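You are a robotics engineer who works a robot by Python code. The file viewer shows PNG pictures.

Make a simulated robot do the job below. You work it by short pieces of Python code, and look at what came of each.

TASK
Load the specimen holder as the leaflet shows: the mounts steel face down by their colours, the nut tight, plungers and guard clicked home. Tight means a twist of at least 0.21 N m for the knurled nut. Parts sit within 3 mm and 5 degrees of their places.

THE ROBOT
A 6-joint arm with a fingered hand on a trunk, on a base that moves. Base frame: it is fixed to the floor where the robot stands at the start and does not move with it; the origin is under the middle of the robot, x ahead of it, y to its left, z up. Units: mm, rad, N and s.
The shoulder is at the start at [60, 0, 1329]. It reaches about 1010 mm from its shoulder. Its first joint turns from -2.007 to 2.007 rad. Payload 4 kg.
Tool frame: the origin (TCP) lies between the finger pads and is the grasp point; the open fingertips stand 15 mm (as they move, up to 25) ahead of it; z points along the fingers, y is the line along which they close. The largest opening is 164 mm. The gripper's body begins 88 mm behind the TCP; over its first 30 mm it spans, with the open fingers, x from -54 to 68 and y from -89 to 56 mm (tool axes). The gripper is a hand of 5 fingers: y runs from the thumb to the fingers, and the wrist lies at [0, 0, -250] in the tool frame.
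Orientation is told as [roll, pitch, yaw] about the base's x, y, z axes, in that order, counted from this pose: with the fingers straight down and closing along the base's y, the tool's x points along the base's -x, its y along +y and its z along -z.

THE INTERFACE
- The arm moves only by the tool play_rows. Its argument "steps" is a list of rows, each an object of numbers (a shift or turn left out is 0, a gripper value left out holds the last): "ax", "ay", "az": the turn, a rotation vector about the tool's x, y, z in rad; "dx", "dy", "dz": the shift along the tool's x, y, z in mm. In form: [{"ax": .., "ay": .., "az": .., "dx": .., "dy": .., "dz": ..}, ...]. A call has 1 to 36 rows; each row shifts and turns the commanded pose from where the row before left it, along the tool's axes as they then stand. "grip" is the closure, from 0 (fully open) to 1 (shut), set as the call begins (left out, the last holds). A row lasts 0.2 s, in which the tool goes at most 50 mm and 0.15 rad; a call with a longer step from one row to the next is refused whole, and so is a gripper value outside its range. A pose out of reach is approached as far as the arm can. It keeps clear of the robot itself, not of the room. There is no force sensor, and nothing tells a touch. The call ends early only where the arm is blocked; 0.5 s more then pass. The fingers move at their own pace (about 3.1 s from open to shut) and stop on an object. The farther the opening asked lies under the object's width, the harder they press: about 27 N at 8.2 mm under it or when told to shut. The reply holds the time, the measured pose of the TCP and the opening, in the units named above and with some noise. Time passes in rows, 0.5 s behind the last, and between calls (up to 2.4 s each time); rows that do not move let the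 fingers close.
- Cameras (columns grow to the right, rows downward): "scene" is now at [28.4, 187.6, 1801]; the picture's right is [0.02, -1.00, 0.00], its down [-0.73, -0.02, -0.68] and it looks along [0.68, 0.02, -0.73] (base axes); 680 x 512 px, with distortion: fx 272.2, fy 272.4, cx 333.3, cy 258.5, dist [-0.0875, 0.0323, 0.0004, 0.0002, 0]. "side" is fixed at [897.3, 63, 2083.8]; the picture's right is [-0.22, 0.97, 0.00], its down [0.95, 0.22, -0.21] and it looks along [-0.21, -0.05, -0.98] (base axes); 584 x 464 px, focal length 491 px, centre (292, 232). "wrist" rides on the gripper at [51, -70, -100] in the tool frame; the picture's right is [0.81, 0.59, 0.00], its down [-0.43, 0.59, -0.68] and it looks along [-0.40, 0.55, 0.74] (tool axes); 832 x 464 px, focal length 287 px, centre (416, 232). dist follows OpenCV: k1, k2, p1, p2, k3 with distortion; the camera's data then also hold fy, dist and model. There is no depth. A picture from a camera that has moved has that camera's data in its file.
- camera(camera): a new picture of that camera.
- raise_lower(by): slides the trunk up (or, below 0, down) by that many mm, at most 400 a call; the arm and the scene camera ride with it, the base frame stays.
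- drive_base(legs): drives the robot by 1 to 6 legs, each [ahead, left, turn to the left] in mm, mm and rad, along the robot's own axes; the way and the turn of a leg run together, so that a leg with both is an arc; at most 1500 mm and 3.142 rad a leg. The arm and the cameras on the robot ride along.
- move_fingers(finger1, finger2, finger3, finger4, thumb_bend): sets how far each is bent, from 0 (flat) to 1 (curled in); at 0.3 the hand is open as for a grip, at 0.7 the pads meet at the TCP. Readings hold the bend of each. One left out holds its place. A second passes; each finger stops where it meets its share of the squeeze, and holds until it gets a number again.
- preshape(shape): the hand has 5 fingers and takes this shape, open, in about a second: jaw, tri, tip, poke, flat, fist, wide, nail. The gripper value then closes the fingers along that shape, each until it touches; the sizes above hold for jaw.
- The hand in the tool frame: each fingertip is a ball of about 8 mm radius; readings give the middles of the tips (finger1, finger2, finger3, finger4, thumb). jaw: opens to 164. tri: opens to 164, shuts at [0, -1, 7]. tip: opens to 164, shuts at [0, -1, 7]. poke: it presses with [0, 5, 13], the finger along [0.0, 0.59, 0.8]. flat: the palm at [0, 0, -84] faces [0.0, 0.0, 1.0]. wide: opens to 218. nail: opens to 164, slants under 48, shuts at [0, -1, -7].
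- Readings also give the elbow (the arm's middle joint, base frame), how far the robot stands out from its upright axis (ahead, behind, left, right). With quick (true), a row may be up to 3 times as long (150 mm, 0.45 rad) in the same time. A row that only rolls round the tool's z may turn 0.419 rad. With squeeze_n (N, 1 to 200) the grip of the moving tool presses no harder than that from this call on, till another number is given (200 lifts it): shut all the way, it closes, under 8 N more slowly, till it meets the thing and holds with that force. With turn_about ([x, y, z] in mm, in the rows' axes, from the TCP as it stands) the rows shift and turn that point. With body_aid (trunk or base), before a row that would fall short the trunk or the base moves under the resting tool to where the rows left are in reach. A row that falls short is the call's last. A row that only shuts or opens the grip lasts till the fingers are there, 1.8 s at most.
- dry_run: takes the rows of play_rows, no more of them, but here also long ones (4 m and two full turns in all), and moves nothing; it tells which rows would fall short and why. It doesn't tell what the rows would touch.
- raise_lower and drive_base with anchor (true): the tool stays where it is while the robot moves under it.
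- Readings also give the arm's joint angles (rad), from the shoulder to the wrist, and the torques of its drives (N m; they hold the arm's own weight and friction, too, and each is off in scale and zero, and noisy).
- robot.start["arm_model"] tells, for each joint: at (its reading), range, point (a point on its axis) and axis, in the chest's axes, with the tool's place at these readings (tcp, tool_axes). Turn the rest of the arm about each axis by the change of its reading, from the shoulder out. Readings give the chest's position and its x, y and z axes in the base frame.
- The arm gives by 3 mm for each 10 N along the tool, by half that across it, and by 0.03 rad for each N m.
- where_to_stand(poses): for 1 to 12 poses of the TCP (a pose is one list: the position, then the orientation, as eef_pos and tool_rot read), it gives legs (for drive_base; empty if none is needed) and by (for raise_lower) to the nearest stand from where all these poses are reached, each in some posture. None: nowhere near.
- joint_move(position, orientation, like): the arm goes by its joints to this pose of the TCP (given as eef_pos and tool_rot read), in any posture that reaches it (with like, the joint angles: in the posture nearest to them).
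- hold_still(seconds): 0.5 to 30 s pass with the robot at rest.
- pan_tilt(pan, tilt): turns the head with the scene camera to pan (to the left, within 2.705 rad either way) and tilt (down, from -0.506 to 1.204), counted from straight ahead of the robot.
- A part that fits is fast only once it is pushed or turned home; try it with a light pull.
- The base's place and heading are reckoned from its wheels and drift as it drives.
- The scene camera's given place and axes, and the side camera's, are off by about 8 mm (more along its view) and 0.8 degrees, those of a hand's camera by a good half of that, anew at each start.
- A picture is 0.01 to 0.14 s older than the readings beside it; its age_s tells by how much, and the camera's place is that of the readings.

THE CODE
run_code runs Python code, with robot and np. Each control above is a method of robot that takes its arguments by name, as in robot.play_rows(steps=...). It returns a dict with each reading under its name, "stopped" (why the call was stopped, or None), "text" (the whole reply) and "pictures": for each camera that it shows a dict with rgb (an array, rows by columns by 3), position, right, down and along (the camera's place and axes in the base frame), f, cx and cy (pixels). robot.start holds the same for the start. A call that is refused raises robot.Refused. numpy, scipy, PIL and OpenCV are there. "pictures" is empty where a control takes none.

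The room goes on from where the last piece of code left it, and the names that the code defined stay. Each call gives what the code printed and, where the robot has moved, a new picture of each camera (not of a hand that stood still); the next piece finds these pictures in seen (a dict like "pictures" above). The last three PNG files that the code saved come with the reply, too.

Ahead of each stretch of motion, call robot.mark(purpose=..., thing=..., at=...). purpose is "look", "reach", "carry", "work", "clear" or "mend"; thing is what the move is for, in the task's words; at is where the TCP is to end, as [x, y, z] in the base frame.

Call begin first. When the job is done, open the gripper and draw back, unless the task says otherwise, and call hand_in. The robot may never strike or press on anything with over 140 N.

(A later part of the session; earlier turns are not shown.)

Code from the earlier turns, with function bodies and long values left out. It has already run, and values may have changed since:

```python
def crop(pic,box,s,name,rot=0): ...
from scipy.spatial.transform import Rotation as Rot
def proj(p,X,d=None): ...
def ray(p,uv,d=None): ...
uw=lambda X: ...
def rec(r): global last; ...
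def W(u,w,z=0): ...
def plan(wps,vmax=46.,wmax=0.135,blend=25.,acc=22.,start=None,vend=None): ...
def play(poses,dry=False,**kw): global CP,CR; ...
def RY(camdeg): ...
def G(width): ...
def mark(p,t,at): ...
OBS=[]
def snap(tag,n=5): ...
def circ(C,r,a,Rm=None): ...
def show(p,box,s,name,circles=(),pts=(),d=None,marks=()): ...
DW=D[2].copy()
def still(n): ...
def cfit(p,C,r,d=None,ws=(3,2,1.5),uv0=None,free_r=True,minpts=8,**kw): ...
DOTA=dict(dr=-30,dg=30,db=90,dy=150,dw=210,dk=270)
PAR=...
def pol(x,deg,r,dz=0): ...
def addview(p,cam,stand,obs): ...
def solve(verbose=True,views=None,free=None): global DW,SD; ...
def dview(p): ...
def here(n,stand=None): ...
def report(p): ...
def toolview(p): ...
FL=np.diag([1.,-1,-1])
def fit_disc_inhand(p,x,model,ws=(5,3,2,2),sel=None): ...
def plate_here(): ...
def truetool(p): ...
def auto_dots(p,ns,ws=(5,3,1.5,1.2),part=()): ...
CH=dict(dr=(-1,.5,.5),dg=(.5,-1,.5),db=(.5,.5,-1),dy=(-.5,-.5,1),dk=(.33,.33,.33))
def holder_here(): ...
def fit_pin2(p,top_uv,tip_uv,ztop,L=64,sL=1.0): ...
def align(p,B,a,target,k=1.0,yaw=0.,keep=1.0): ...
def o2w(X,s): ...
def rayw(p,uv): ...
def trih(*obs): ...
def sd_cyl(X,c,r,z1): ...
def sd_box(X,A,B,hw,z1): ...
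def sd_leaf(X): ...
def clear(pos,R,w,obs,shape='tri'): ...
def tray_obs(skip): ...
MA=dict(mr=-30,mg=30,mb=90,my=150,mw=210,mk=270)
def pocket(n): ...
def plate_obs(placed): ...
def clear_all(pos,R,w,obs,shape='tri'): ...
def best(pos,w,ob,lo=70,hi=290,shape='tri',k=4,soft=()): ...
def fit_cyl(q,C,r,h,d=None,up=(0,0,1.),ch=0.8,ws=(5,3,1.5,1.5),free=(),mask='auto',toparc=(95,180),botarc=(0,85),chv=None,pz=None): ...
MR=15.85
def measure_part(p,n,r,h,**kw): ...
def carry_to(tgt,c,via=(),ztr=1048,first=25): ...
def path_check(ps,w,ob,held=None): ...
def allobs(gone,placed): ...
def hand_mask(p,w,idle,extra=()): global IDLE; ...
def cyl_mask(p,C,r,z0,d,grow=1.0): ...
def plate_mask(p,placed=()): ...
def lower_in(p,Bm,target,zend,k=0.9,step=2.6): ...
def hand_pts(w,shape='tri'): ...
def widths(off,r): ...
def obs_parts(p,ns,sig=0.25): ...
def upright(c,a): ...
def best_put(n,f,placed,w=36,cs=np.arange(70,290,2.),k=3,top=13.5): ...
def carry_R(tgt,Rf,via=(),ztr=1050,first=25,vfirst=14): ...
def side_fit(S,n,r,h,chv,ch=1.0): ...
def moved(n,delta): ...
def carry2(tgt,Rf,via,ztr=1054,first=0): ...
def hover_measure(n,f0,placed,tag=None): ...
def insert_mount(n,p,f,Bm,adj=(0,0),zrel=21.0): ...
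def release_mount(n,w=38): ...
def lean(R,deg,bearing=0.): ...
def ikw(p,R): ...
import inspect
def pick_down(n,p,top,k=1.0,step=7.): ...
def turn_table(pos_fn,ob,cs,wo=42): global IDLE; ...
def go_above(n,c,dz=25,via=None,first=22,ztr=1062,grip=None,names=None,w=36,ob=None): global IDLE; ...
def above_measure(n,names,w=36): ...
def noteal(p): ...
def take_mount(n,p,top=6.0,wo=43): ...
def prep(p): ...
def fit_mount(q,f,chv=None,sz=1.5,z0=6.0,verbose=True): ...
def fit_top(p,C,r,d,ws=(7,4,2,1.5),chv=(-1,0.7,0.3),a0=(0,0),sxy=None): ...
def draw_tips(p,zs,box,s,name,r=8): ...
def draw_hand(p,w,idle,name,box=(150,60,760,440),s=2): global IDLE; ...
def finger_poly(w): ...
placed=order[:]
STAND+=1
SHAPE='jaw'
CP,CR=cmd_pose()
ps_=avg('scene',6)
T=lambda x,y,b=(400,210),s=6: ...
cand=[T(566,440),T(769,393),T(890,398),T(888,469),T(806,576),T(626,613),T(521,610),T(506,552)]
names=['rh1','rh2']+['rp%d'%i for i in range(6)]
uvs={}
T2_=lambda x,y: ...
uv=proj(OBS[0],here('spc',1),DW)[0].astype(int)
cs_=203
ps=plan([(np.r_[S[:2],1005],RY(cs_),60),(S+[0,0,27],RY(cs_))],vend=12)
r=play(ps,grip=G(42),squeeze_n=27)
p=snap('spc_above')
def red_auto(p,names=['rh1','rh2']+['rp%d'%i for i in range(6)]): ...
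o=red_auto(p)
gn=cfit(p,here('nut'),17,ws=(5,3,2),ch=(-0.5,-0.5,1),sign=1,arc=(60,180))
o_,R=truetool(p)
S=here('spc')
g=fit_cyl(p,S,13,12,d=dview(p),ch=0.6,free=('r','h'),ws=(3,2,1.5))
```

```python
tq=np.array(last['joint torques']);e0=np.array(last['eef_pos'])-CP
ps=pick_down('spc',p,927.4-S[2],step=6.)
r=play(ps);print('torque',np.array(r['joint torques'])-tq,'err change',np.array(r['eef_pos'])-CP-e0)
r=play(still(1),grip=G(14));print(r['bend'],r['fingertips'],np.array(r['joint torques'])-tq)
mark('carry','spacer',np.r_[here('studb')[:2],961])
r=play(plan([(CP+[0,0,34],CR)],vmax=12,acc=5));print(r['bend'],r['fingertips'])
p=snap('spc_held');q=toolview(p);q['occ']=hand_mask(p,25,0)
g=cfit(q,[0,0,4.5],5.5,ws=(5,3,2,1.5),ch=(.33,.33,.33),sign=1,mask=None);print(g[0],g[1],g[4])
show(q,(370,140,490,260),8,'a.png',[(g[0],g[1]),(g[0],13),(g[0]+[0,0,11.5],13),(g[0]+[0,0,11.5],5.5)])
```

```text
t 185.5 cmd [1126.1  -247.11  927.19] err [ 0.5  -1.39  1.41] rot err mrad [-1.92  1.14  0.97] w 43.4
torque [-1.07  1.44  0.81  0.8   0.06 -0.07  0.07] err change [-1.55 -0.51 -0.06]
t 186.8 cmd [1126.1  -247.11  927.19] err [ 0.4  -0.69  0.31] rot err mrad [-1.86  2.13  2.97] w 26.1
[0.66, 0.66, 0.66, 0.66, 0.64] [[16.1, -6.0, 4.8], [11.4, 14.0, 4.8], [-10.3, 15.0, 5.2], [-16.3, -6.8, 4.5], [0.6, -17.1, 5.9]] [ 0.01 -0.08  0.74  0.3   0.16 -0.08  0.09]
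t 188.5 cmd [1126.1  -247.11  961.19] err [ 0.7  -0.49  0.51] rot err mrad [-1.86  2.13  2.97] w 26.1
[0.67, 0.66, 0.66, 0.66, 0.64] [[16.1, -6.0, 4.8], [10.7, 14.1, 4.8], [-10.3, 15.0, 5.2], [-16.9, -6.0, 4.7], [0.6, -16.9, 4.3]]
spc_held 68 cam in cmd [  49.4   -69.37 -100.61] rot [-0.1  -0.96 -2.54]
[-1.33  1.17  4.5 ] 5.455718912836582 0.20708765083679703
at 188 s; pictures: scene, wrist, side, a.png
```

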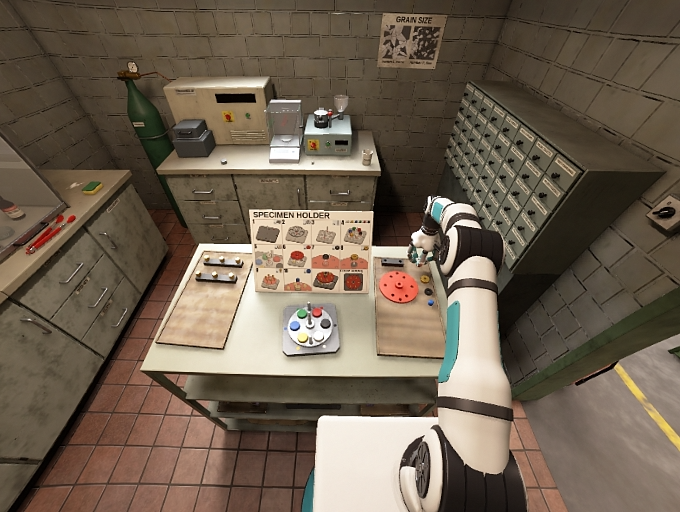

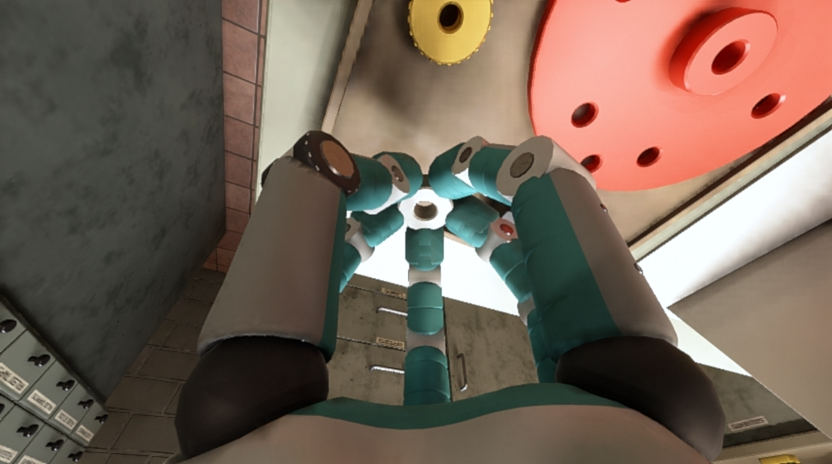

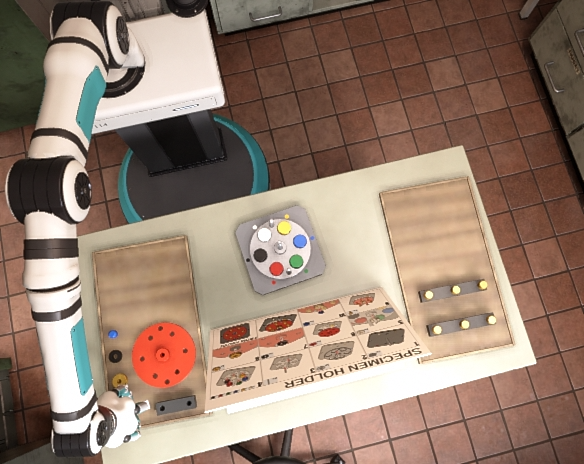

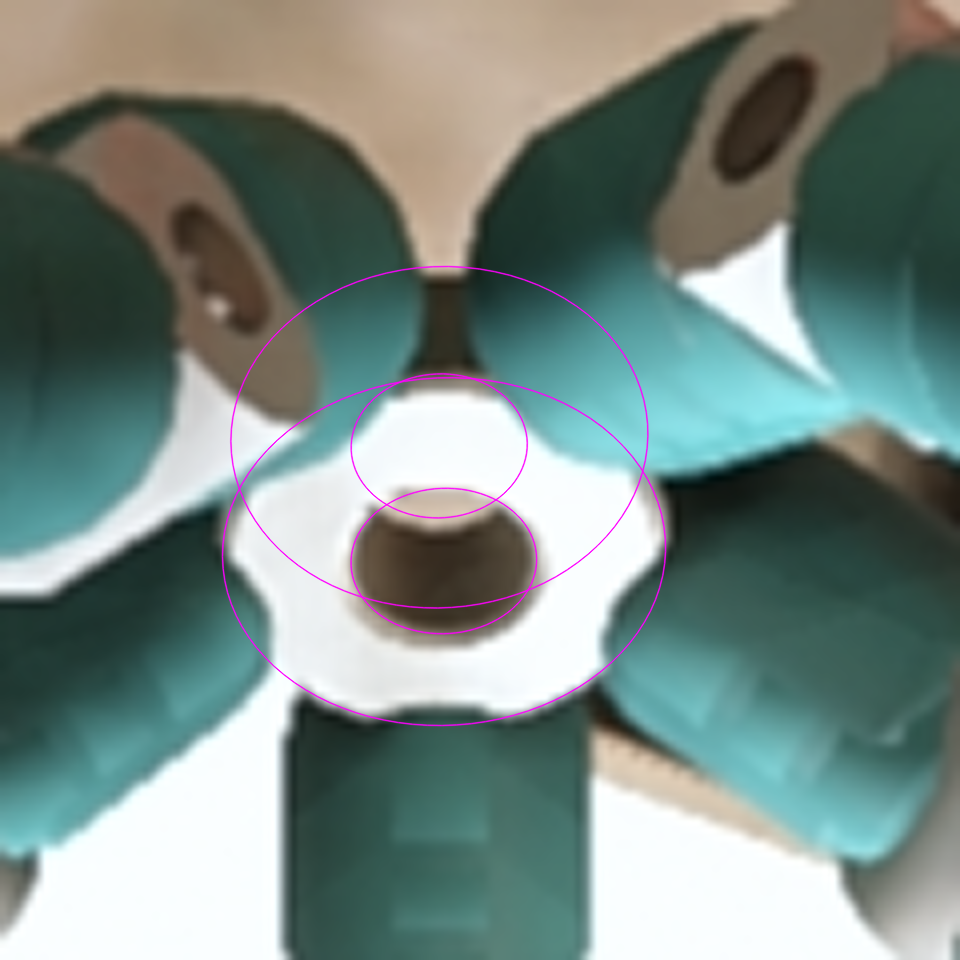

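```python
def clear_all(pos,R,w,obs,shape=None):
    P,Rr=hand_pts(w,SHAPE);X=pos+P@R.T
    return {n:round(float((f(X)-Rr).min()),1) for n,f in obs.items()}
def best(*a,**k): raise NotImplementedError
Csp=g[0].copy();Bsp=Csp+[0,0,11.7]
ST=here('stud');Rf=RY(203);tgt=ST+[0,0,7]-Rf@Bsp
ps=plan([(np.r_[CP[:2],1000],CR,25),(W(700,-620,1050),Rf,110),(np.r_[tgt[:2],1056],Rf,20),(tgt,Rf)],vend=11)
path_check(ps,20,plate_obs(placed),held=(13,16.3))
r=play(ps)
def plate_view(tag,w,extra=None,names=None):
    p=snap(tag);blocked=hand_mask(p,w,max(last['bend'][0],last['bend'][3]))
    if extra is not None: blocked=blocked|extra(p)
    p['view']=dict(nz='zero');PAR['zero']=np.zeros(6);blocked=blocked|plate_mask(p,placed);del p['view'],PAR['zero']
    o={};prep(p)
    for k in (names or DOTA):
        X=here(k);uv=proj(p,circ(X,5,np.linspace(0,6.28,16)),DW).astype(int)
        if uv.min()<2 or uv[:,0].max()>829 or uv[:,1].max()>400: continue
        hid=blocked[uv[:,1],uv[:,0]].mean()
        if hid>0.45: continue
        g=cfit(p,X,5.0,mask=blocked,free_r=False,ws=(6,3,1.5,1.2),ch=CH.get(k),sign=1 if k in CH else 0)
        if g and g[4]<0.3: o[k]=(*g[2],0.15 if hid==0 else 0.4)
    addview(p,'DW',STAND,o);solve(False);report(p);p['occ']=blocked
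    return p
p=plate_view('spc_hover',22)
o_,R=truetool(p);print('err',here('stud')-(o_+R@Bsp),'true-cmd',o_-CP)
show(p,(260,0,620,280),4,'a.png',[(pocket(k)+[0,0,10],MR-1) for k in MA]+[(here('stud'),3),(o_+R@Csp,5.5)],marks=[here(k) for k in DOTA],d=dview(p))
```

```text
16 rows; least clearances [('stud', (9.9, 16)), ('hA', (55.9, 16)), ('hB', (58.0, 16)), ('hub', (73.9, 16)), ('my', (79.4, 16)), ('mw', (79.6, 16))]
t 192.7 cmd [ 698.66   -3.91 1034.03] err [-1.36 -0.69 -0.03] rot err mrad [-1.92  1.14 -0.03] w 26.0
spc_hover 69 cam in cmd [  50.5   -70.35 -100.87] rot [ 2.21 -3.2  -2.13]
spc_hover {'dy': (0.0, 0.0)} (array([0.28, 0.34, 0.13]), array([-0.3 ,  0.16,  0.22]))
err [ 0.48 -0.56 -6.78] true-cmd [-0.69  0.04 -0.16]
at 193 s; pictures: scene, wrist, side, a.png
```

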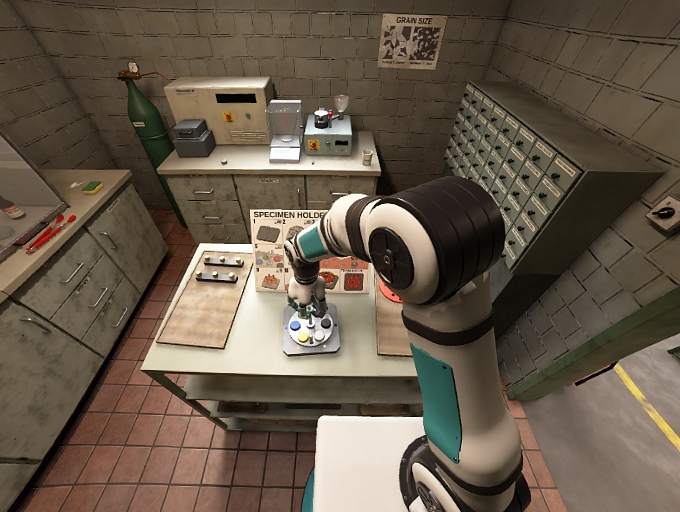

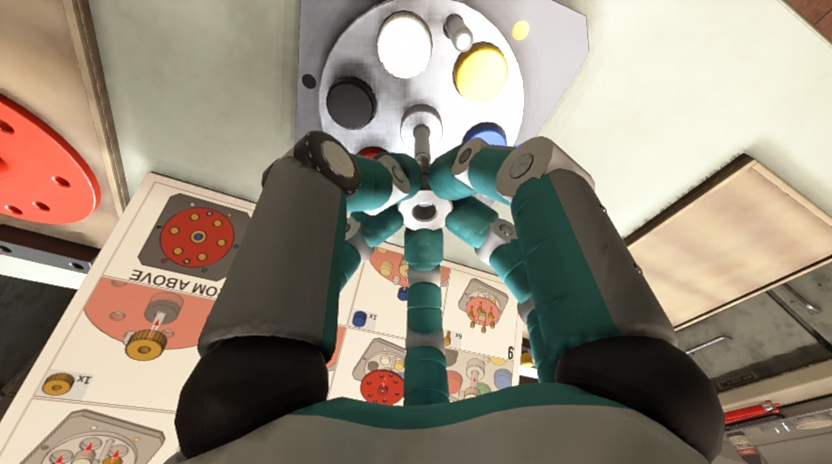

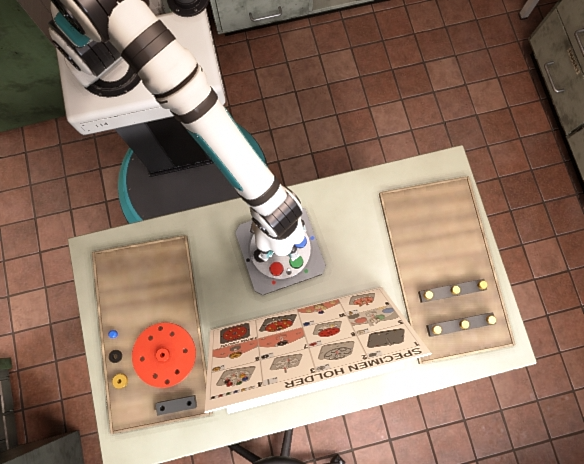

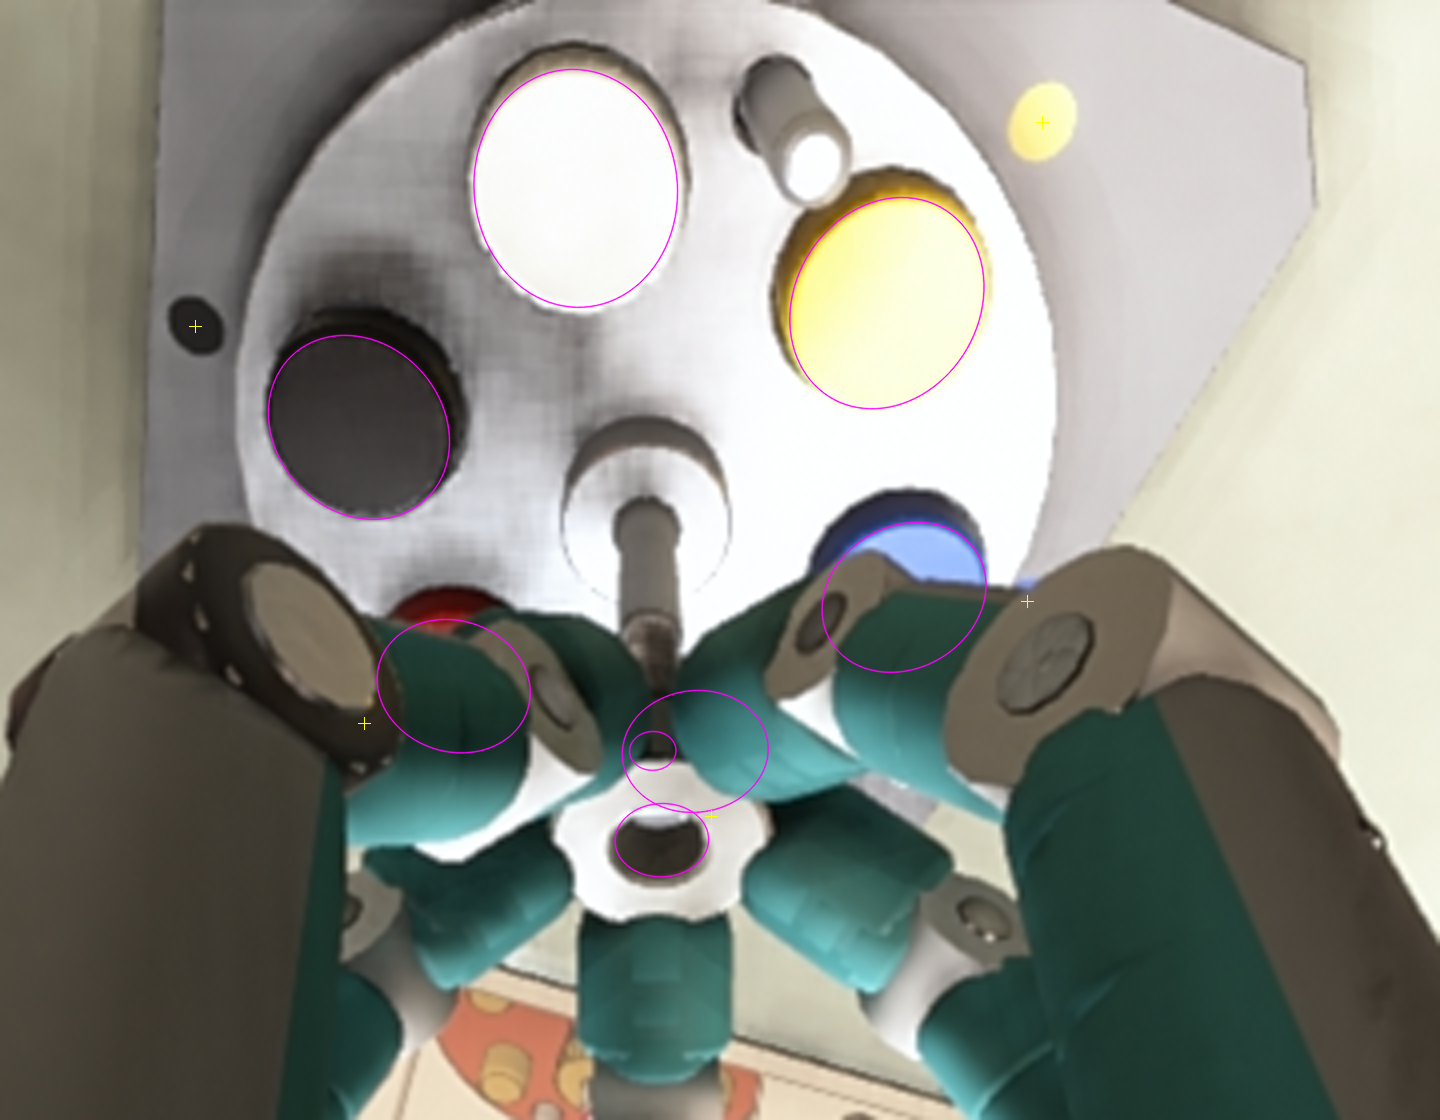

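```python
o=auto_dots(p,['dk']);addview(p,'DW',STAND,o);solve(False);report(p)
o_,R=truetool(p);err=here('stud')-(o_+R@Bsp);print(err)
tq=np.array(last['joint torques']);e0=np.array(last['eef_pos'])-CP
t1=CP+np.r_[err[:2]*0.9,0]
r=play([(t1+[0,0,-z],CR) for z in (1.5,5,9,13,18,22,24)]);print('torque',np.array(r['joint torques'])-tq,'err change',np.array(r['eef_pos'])-CP-e0)
p=plate_view('spc_on',22);o=auto_dots(p,['dk']);addview(p,'DW',STAND,o);solve(False);report(p)
o_,R=truetool(p);print('err',here('stud')-(o_+R@Bsp),'true-cmd',o_-CP,'lean',np.degrees(R[:2,2]))
show(p,(370,140,490,260),8,'a.png',[(here('stud'),3),(o_+R@Csp,5.5)],d=dview(p))
```

```text
spc_hover {'dy': (0.0, 0.0), 'dk': (-0.0, -0.0)} (array([ 0.22,  0.49, -0.14]), array([-0.25, -0.08,  0.48]))
[ 0.43 -0.41 -7.1 ]
t 194.4 cmd [ 699.05   -4.28 1010.03] err [ 1.65 -0.32  0.47] rot err mrad [-2.78  3.2   1.97] w 26.0
torque [ 0.28  0.32  0.31  0.68 -0.07 -0.36 -0.13] err change [3.02 0.37 0.5 ]
spc_on 70 cam in cmd [  48.53  -69.74 -101.87] rot [ 3.23 -1.3  -3.17]
spc_on {'dy': (0.0, 0.0)} (array([0.06, 0.42, 0.24]), array([-0.36, -0.02,  0.13]))
spc_on {'dy': (-0.0, 0.0), 'dk': (0.0, -0.0)} (array([0.18, 0.04, 0.73]), array([-0.24, -0.08,  0.49]))
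err [-2.02 -0.94 17.08] true-cmd [1.27 0.53 0.02] lean [-0.05 -0.2 ]
at 194 s; pictures: scene, wrist, side, a.png
```

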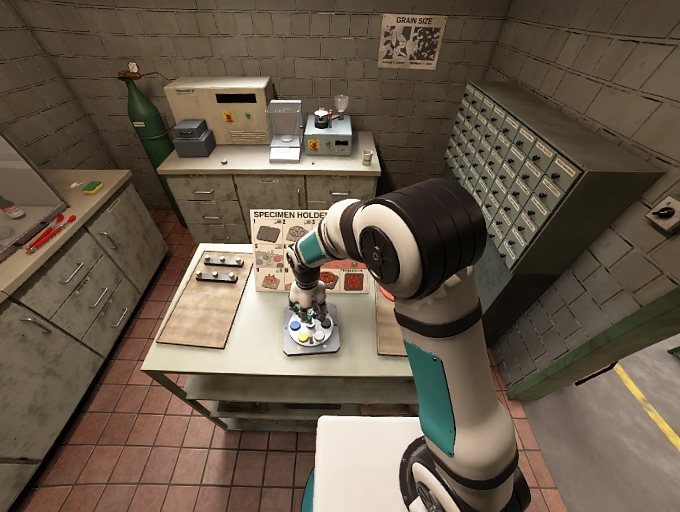

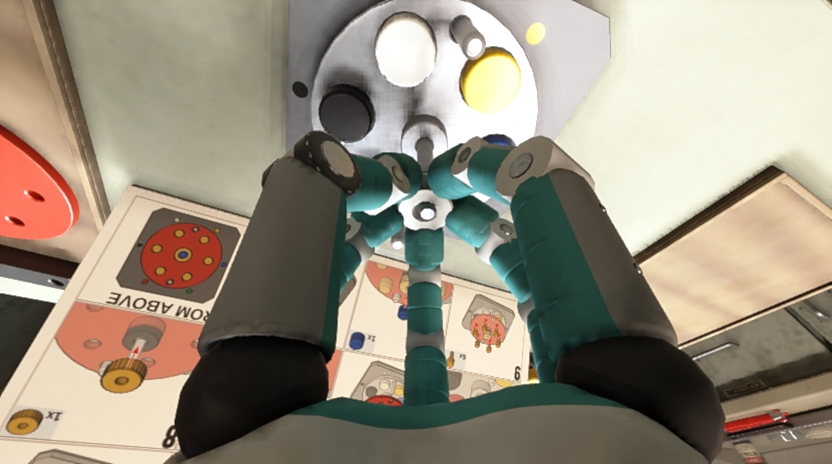

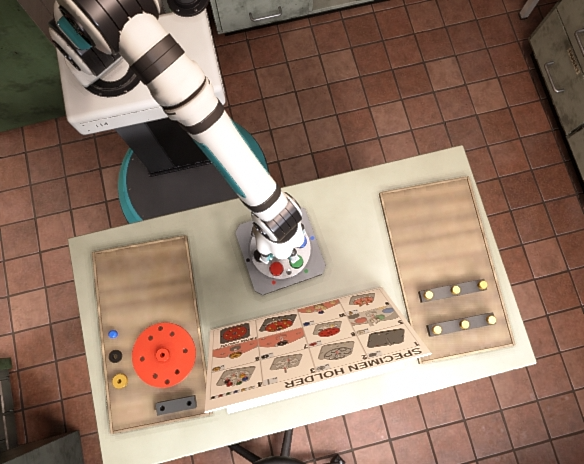

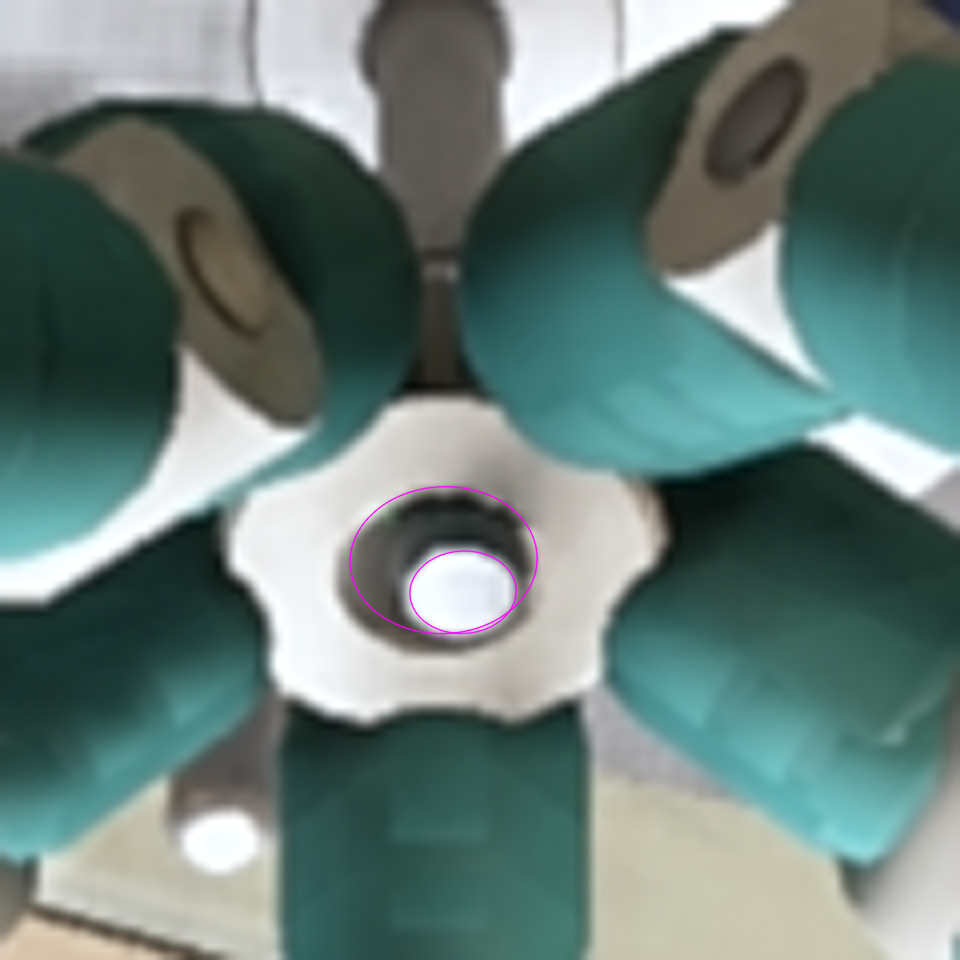

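```python
err=here('stud')-(o_+R@Bsp);ez=(o_-CP)[2]
tq=np.array(last['joint torques']);e0=np.array(last['eef_pos'])-CP
t1=CP+np.r_[err[:2]*0.85,0]
r=play([(t1+[0,0,-z],CR) for z in (2,5,8.5,12)]);dq=np.array(r['joint torques'])-tq;print('torque',dq,'err change',np.array(r['eef_pos'])-CP-e0)
HUB=holder_here()[2]+14.14;print(HUB)
if dq[1]<3:
    zt=HUB+Bsp[2]+0.3-ez
    r=play(plan([(np.r_[CP[:2],zt],CR)],vmax=10,acc=6,vend=4));dq=np.array(r['joint torques'])-tq;print('torque',dq,'err change',np.array(r['eef_pos'])-CP-e0)
p=plate_view('spc_down',22);o=auto_dots(p,['dk']);addview(p,'DW',STAND,o);solve(False);report(p)
o_,R=truetool(p);print('err',np.r_[here('stud')[:2],HUB]-(o_+R@Bsp),'true-cmd',o_-CP,'lean',np.degrees(R[:2,2]))
show(p,(370,140,490,260),8,'a.png',[(np.r_[here('stud')[:2],HUB+11.7],13),(o_+R@Csp,5.5)],d=dview(p))
```

```text
t 195.4 cmd [697.33  -5.08 998.03] err [ 2.37 -1.62 -0.23] rot err mrad [-2.78  3.2   1.97] w 26.0
torque [-0.12 -1.44 -0.09  0.32  0.13  0.21  0.14] err change [ 0.72 -1.3  -0.7 ]
943.6966613122463
t 196.9 cmd [697.33  -5.08 960.18] err [ 1.07  0.38 -0.78] rot err mrad [-0.93  1.07  1.97] w 25.8
torque [-1.17 -1.35 -0.41  0.63  0.08  0.28  0.11] err change [-0.58  0.7  -1.25]
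spc_down 71 cam in cmd [  49.2   -69.79 -102.22] rot [ 1.29 -2.4  -0.92]
spc_down {'dy': (0.0, 0.0)} (array([0.04, 0.17, 0.08]), array([-0.11,  0.  ,  0.06]))
spc_down {'dy': (-0.0, -0.0), 'dk': (0.0, 0.0)} (array([ 0.34, -0.17,  0.92]), array([-0.13,  0.85, -1.08]))
err [ 0.37 -0.5  -0.55] true-cmd [0.63 0.73 0.27] lean [ 0.03 -0.11]
at 197 s; pictures: scene, wrist, side, a.png
```

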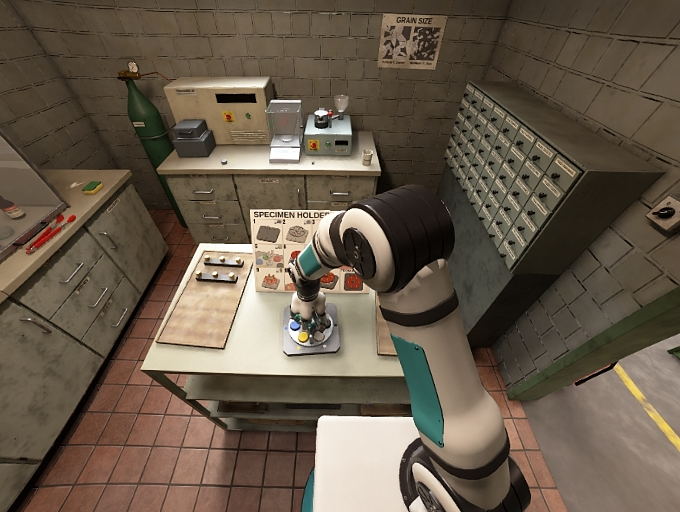

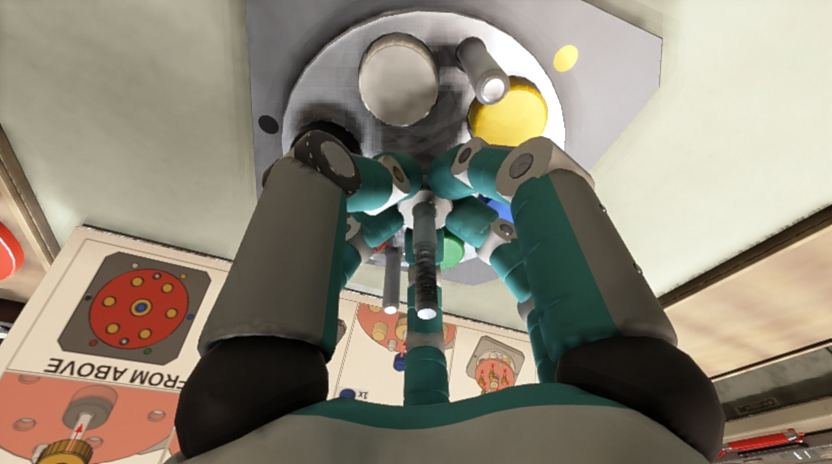

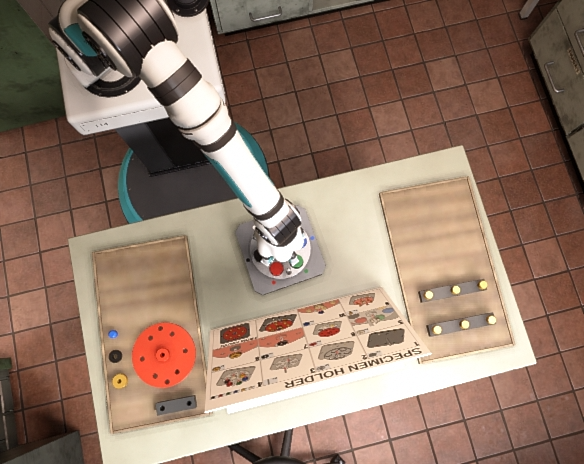

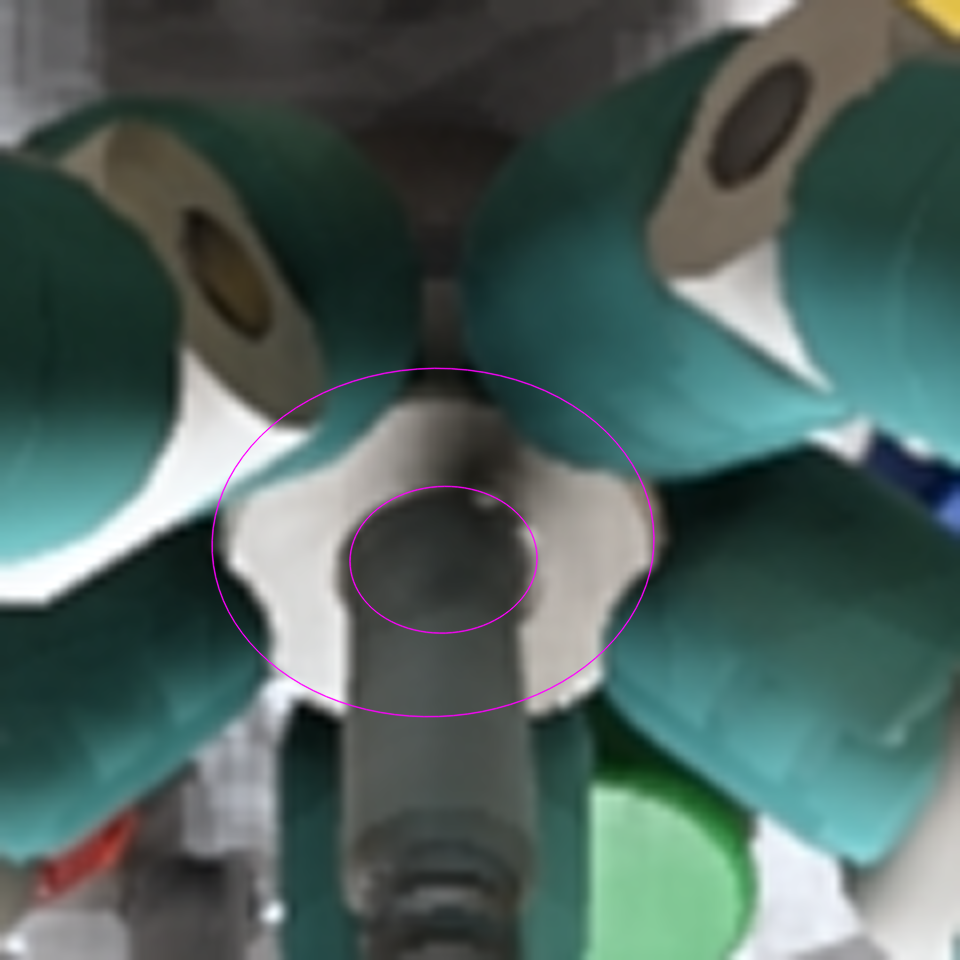

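```python
mark('clear','spacer',np.r_[CP[:2],1050])
r=play([(CP+[0,0,-0.5],CR)]+[(CP+[0,0,-0.5],CR)],grip=G(42))
p=plate_view('spc_released',42);o=auto_dots(p,['dk']);addview(p,'DW',STAND,o);solve(False)
SP=np.r_[here('stud')[:2],HUB+11.7]
g=fit_cyl(p,SP,13.05,11.7,d=dview(p),ch=0.6,free=(),ws=(3,2,1.5));c,v=ray(p,g['uv'],dview(p));t=np.linalg.lstsq(v[:2,None],SP[:2]-c[:2],rcond=None)[0][0];print('spacer top',c+v*t-[*SP[:2],0])
show(p,(370,140,490,260),8,'a.png',[(SP,13),(SP-[0,0,11.7],13)],d=dview(p))
H=here('rhub');print(H,PAR['red0'],PAR['plate'],PAR['s3'],np.degrees(plate_here()[3]),np.degrees(PAR['red0'][3]-PAR['s3'][2]))
```

```text
t 198.5 cmd [697.33  -5.08 959.68] err [ 0.77  0.38 -0.18] rot err mrad [-0.93  1.07  1.97] w 42.1
spc_released 72 cam in cmd [  49.41  -69.7  -102.82] rot [ 1.54 -2.13 -1.  ]
spc_released {'dy': (0.0, 0.0)} (array([0.02, 0.11, 0.06]), array([-0.07, -0.01,  0.04]))
spacer top [ -0.11   0.08 954.89]
[ 998.63 -211.6   931.23] [1000.79 -205.32  919.31    0.41] [700.91   0.94 919.68   0.56] [1.14 4.83 0.  ] 31.70461879927531 22.977356909317148
at 199 s; pictures: scene, wrist, side, a.png
```

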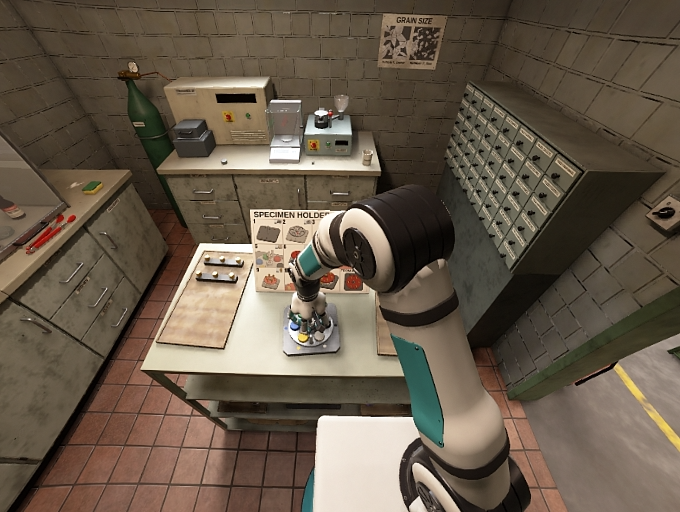

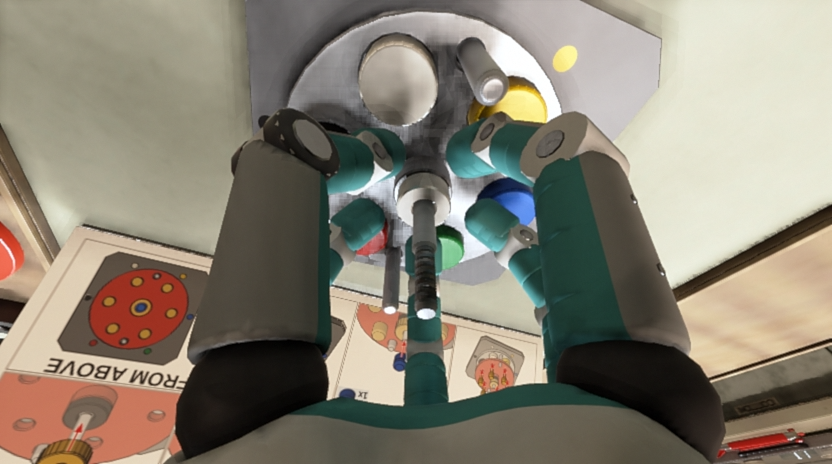

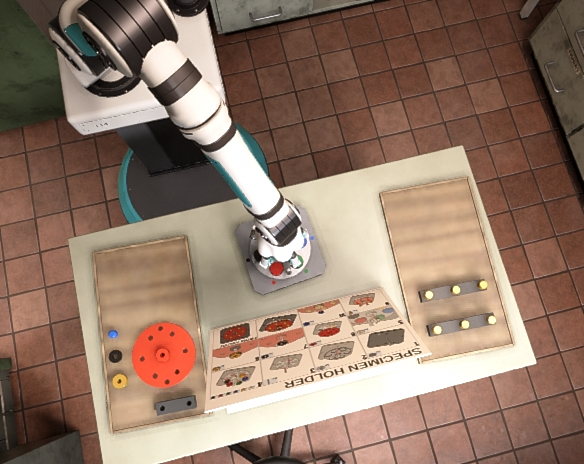

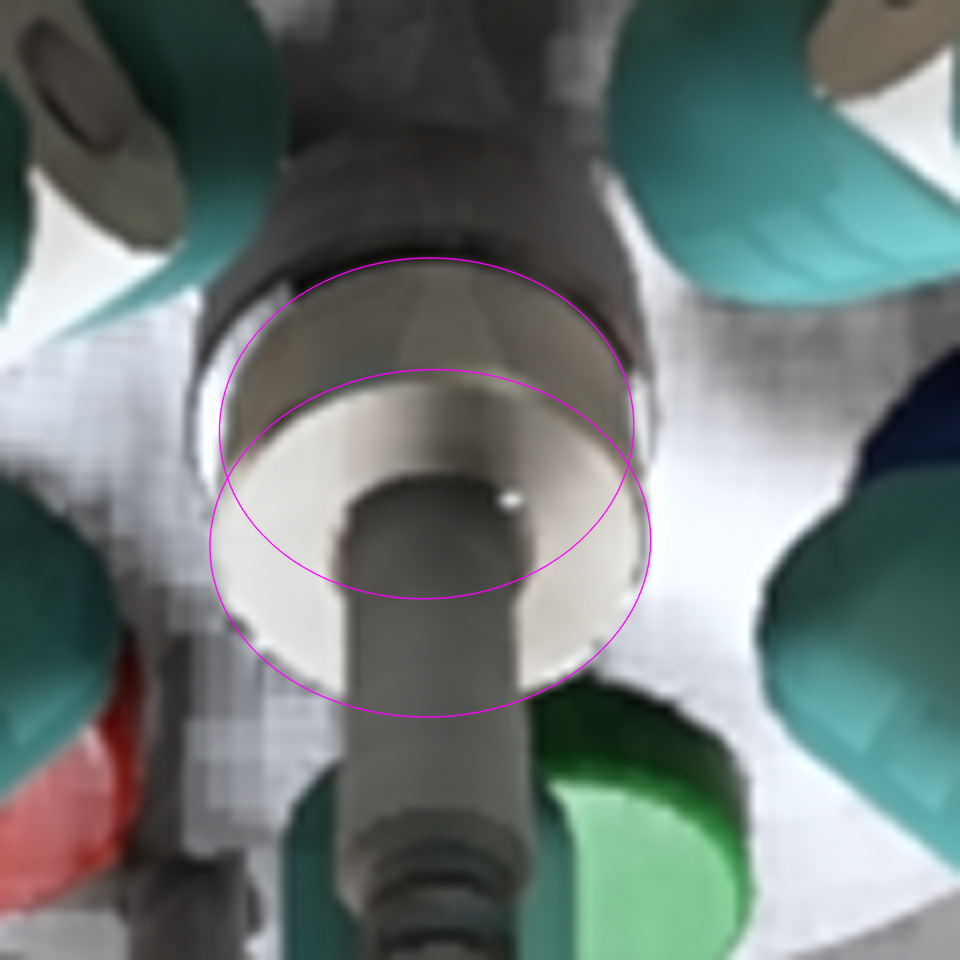

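```python
cr=181.5
up=plan([(CP+[0,0,25],CR)],vmax=20,acc=12,vend=40)
ps=up+plan([(np.r_[CP[:2],1052],CR,18),(W(670,-600,1045),RY(188),100),(np.r_[H[:2],1000],RY(cr),40),(H+[0,0,27],RY(cr))],start=up[-1],vend=12)
path_check(ps,43,plate_obs(placed))
mark('reach','pressure plate',H+[0,0,4.5])
r=play(ps,grip=G(44))
p=snap('red_above');p['occ']=hand_mask(p,44,0.)
o=red_auto(p);g=cfit(p,H,6.0,ws=(5,3,2,1.5),ch=(0,1,0.5),sign=1,mask=None);print('bore',g[1],g[4]);o['rhub']=(*g[2],0.3)
addview(p,'DW',STAND,o);solve(False);report(p)
o_,R=truetool(p);H=here('rhub');print('true-cmd',o_-CP,'part - true',H-o_)
show(p,(230,0,630,280),3,'a.png',[(here(k),6.3) for k in ['rh1','rh2']+['rp%d'%i for i in range(6)]]+[(H,15),(H,6),(np.r_[H[:2],here('rh1')[2]],73)],d=dview(p))
```

```text
16 rows; least clearances [('hA', (5.8, 1)), ('my', (6.4, 1)), ('mb', (6.6, 1)), ('hub', (7.4, 1)), ('mw', (7.5, 1)), ('mg', (7.9, 1))]
t 202.1 cmd [ 998.63 -211.6   958.23] err [1.57 0.4  1.17] rot err mrad [-0.81 -4.04  7.22] w 44.0
red_above 73 cam in cmd [  47.43  -69.15 -102.17] rot [-2.07 -4.28 -4.66]
bore 5.922466339340006 0.08671118473577367
red_above {'rp2': (-0.0, -0.0), 'rp3': (0.0, 0.0), 'rhub': (-0.0, -0.1)} (array([ 0.34, -0.68,  0.55]), array([0.25, 0.17, 0.07]))
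true-cmd [2.35 0.39 0.44] part - true [ -2.31  -0.48 -27.32]
at 202 s; pictures: scene, wrist, side, a.png
```

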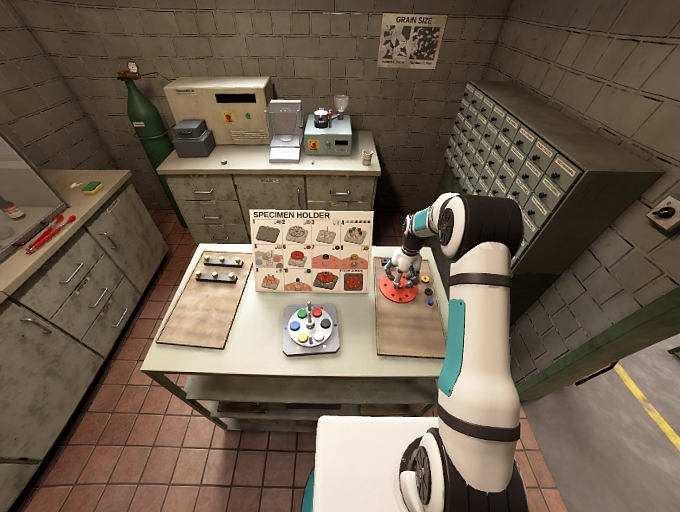

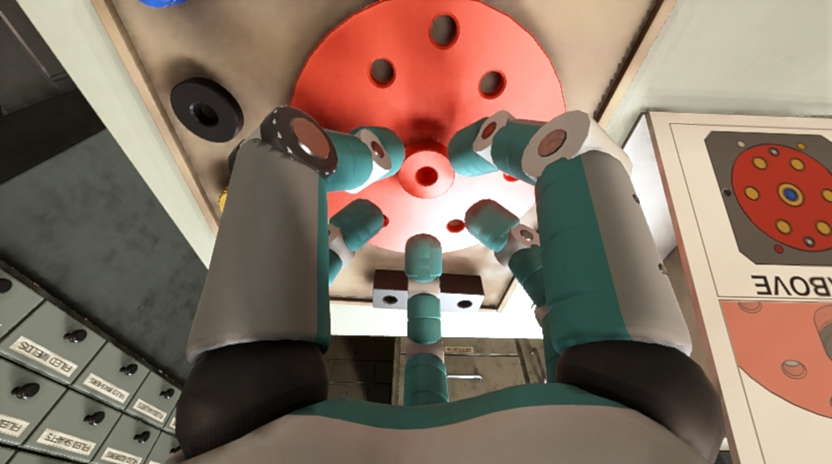

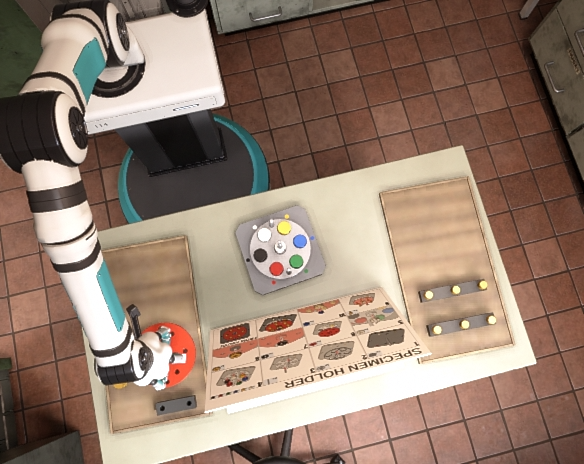

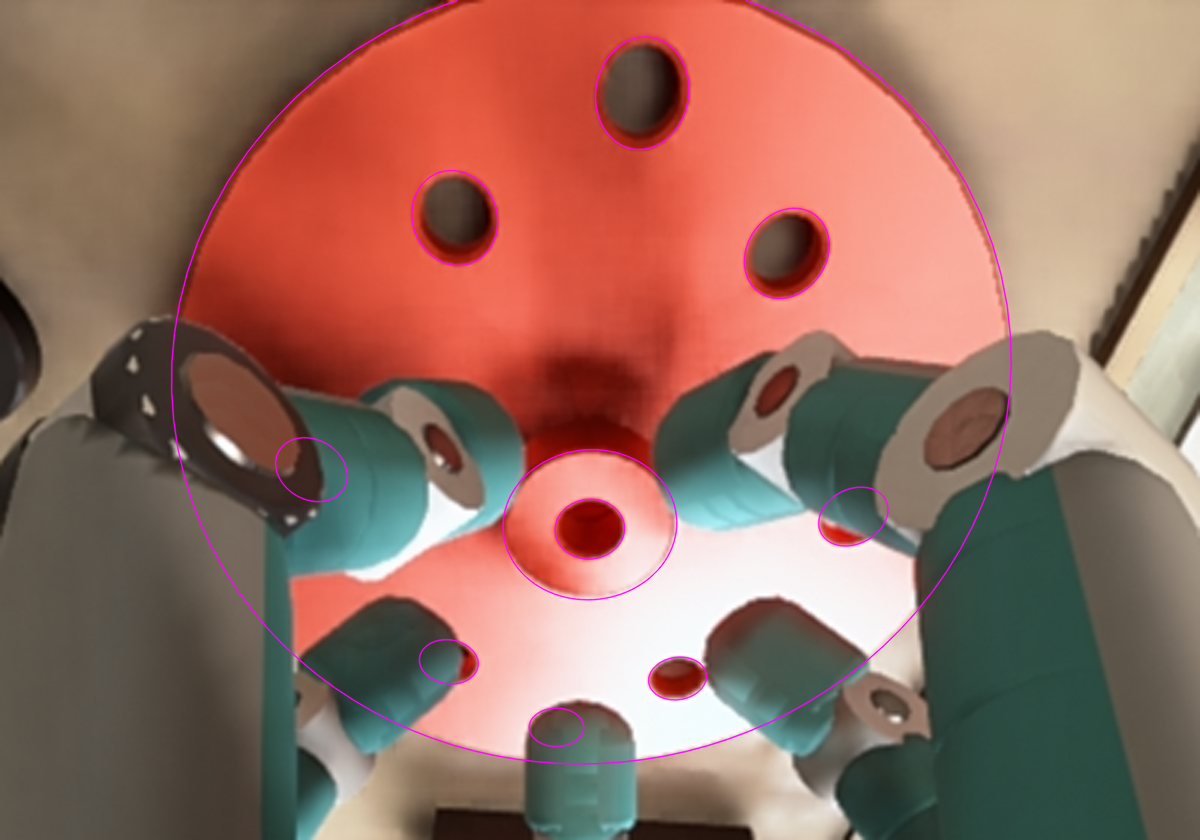

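```python
tq=np.array(last['joint torques']);e0=np.array(last['eef_pos'])-CP
ps=pick_down('rhub',p,4.3,step=6.)
r=play(ps);print('torque',np.array(r['joint torques'])-tq,'err change',np.array(r['eef_pos'])-CP-e0)
r=play(still(1),grip=G(15));print(r['bend'],r['fingertips'],np.array(r['joint torques'])-tq)
mark('carry','pressure plate',np.r_[here('studb')[:2],980])
r=play(plan([(CP+[0,0,34],CR)],vmax=10,acc=4));print(r['bend'],r['fingertips'],np.array(r['joint torques'])-tq)
p=snap('red_held');p['occ']=hand_mask(p,26,0)
Z4=np.zeros(4)
RMOD=[(pol(Z4,a,60.94),6.3) for a in (0,180)]+[(pol(Z4,30+60*i,49.96),6.3) for i in range(6)]+[(np.array([0,0,11.92]),5.95),(np.array([0,0,-0.5]),72.7)]
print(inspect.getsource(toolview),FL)
yaw_w=PAR['red0'][3]-PAR['s3'][2];Rin=CR.T@Rot.from_euler('z',yaw_w).as_matrix();y0=Rot.from_matrix(FL.T@Rin).as_rotvec();print(y0)
selr=lambda i:dict(ch=(0,1,0.5),sign=1) if i<9 else dict(ch=(-1,1,0.5),sign=1)
xr,cs,E,e,q=fit_disc_inhand(p,np.r_[0,0,16.2,y0[2],0,0],RMOD,sel=selr,ws=(6,4,2,1.5));print(xr[:3],np.degrees(xr[3:]),e,[len(x) for x in E])
show(q,(230,0,630,280),3,'a.png',cs,E)
```

```text
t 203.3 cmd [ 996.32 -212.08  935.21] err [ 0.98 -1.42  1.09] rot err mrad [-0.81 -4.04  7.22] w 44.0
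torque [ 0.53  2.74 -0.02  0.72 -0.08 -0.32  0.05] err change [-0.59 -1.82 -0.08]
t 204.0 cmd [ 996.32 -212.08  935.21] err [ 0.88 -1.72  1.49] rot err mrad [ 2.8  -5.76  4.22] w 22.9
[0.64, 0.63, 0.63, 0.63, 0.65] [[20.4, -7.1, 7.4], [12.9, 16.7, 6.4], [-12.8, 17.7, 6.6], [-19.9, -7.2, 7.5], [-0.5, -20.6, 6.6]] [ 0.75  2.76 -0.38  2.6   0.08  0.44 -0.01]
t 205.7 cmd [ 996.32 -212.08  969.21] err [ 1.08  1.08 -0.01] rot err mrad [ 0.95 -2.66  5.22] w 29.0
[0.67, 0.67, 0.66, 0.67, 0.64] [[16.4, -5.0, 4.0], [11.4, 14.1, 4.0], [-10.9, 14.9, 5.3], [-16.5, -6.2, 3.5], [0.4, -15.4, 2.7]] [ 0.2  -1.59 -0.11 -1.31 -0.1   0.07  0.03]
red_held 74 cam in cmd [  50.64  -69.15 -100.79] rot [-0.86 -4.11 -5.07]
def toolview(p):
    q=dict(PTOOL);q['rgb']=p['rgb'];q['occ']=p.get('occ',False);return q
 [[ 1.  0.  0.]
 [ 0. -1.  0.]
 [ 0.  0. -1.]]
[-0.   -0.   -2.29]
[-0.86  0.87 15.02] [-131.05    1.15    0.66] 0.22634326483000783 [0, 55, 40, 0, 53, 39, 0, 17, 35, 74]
at 206 s; pictures: scene, wrist, side, a.png
```

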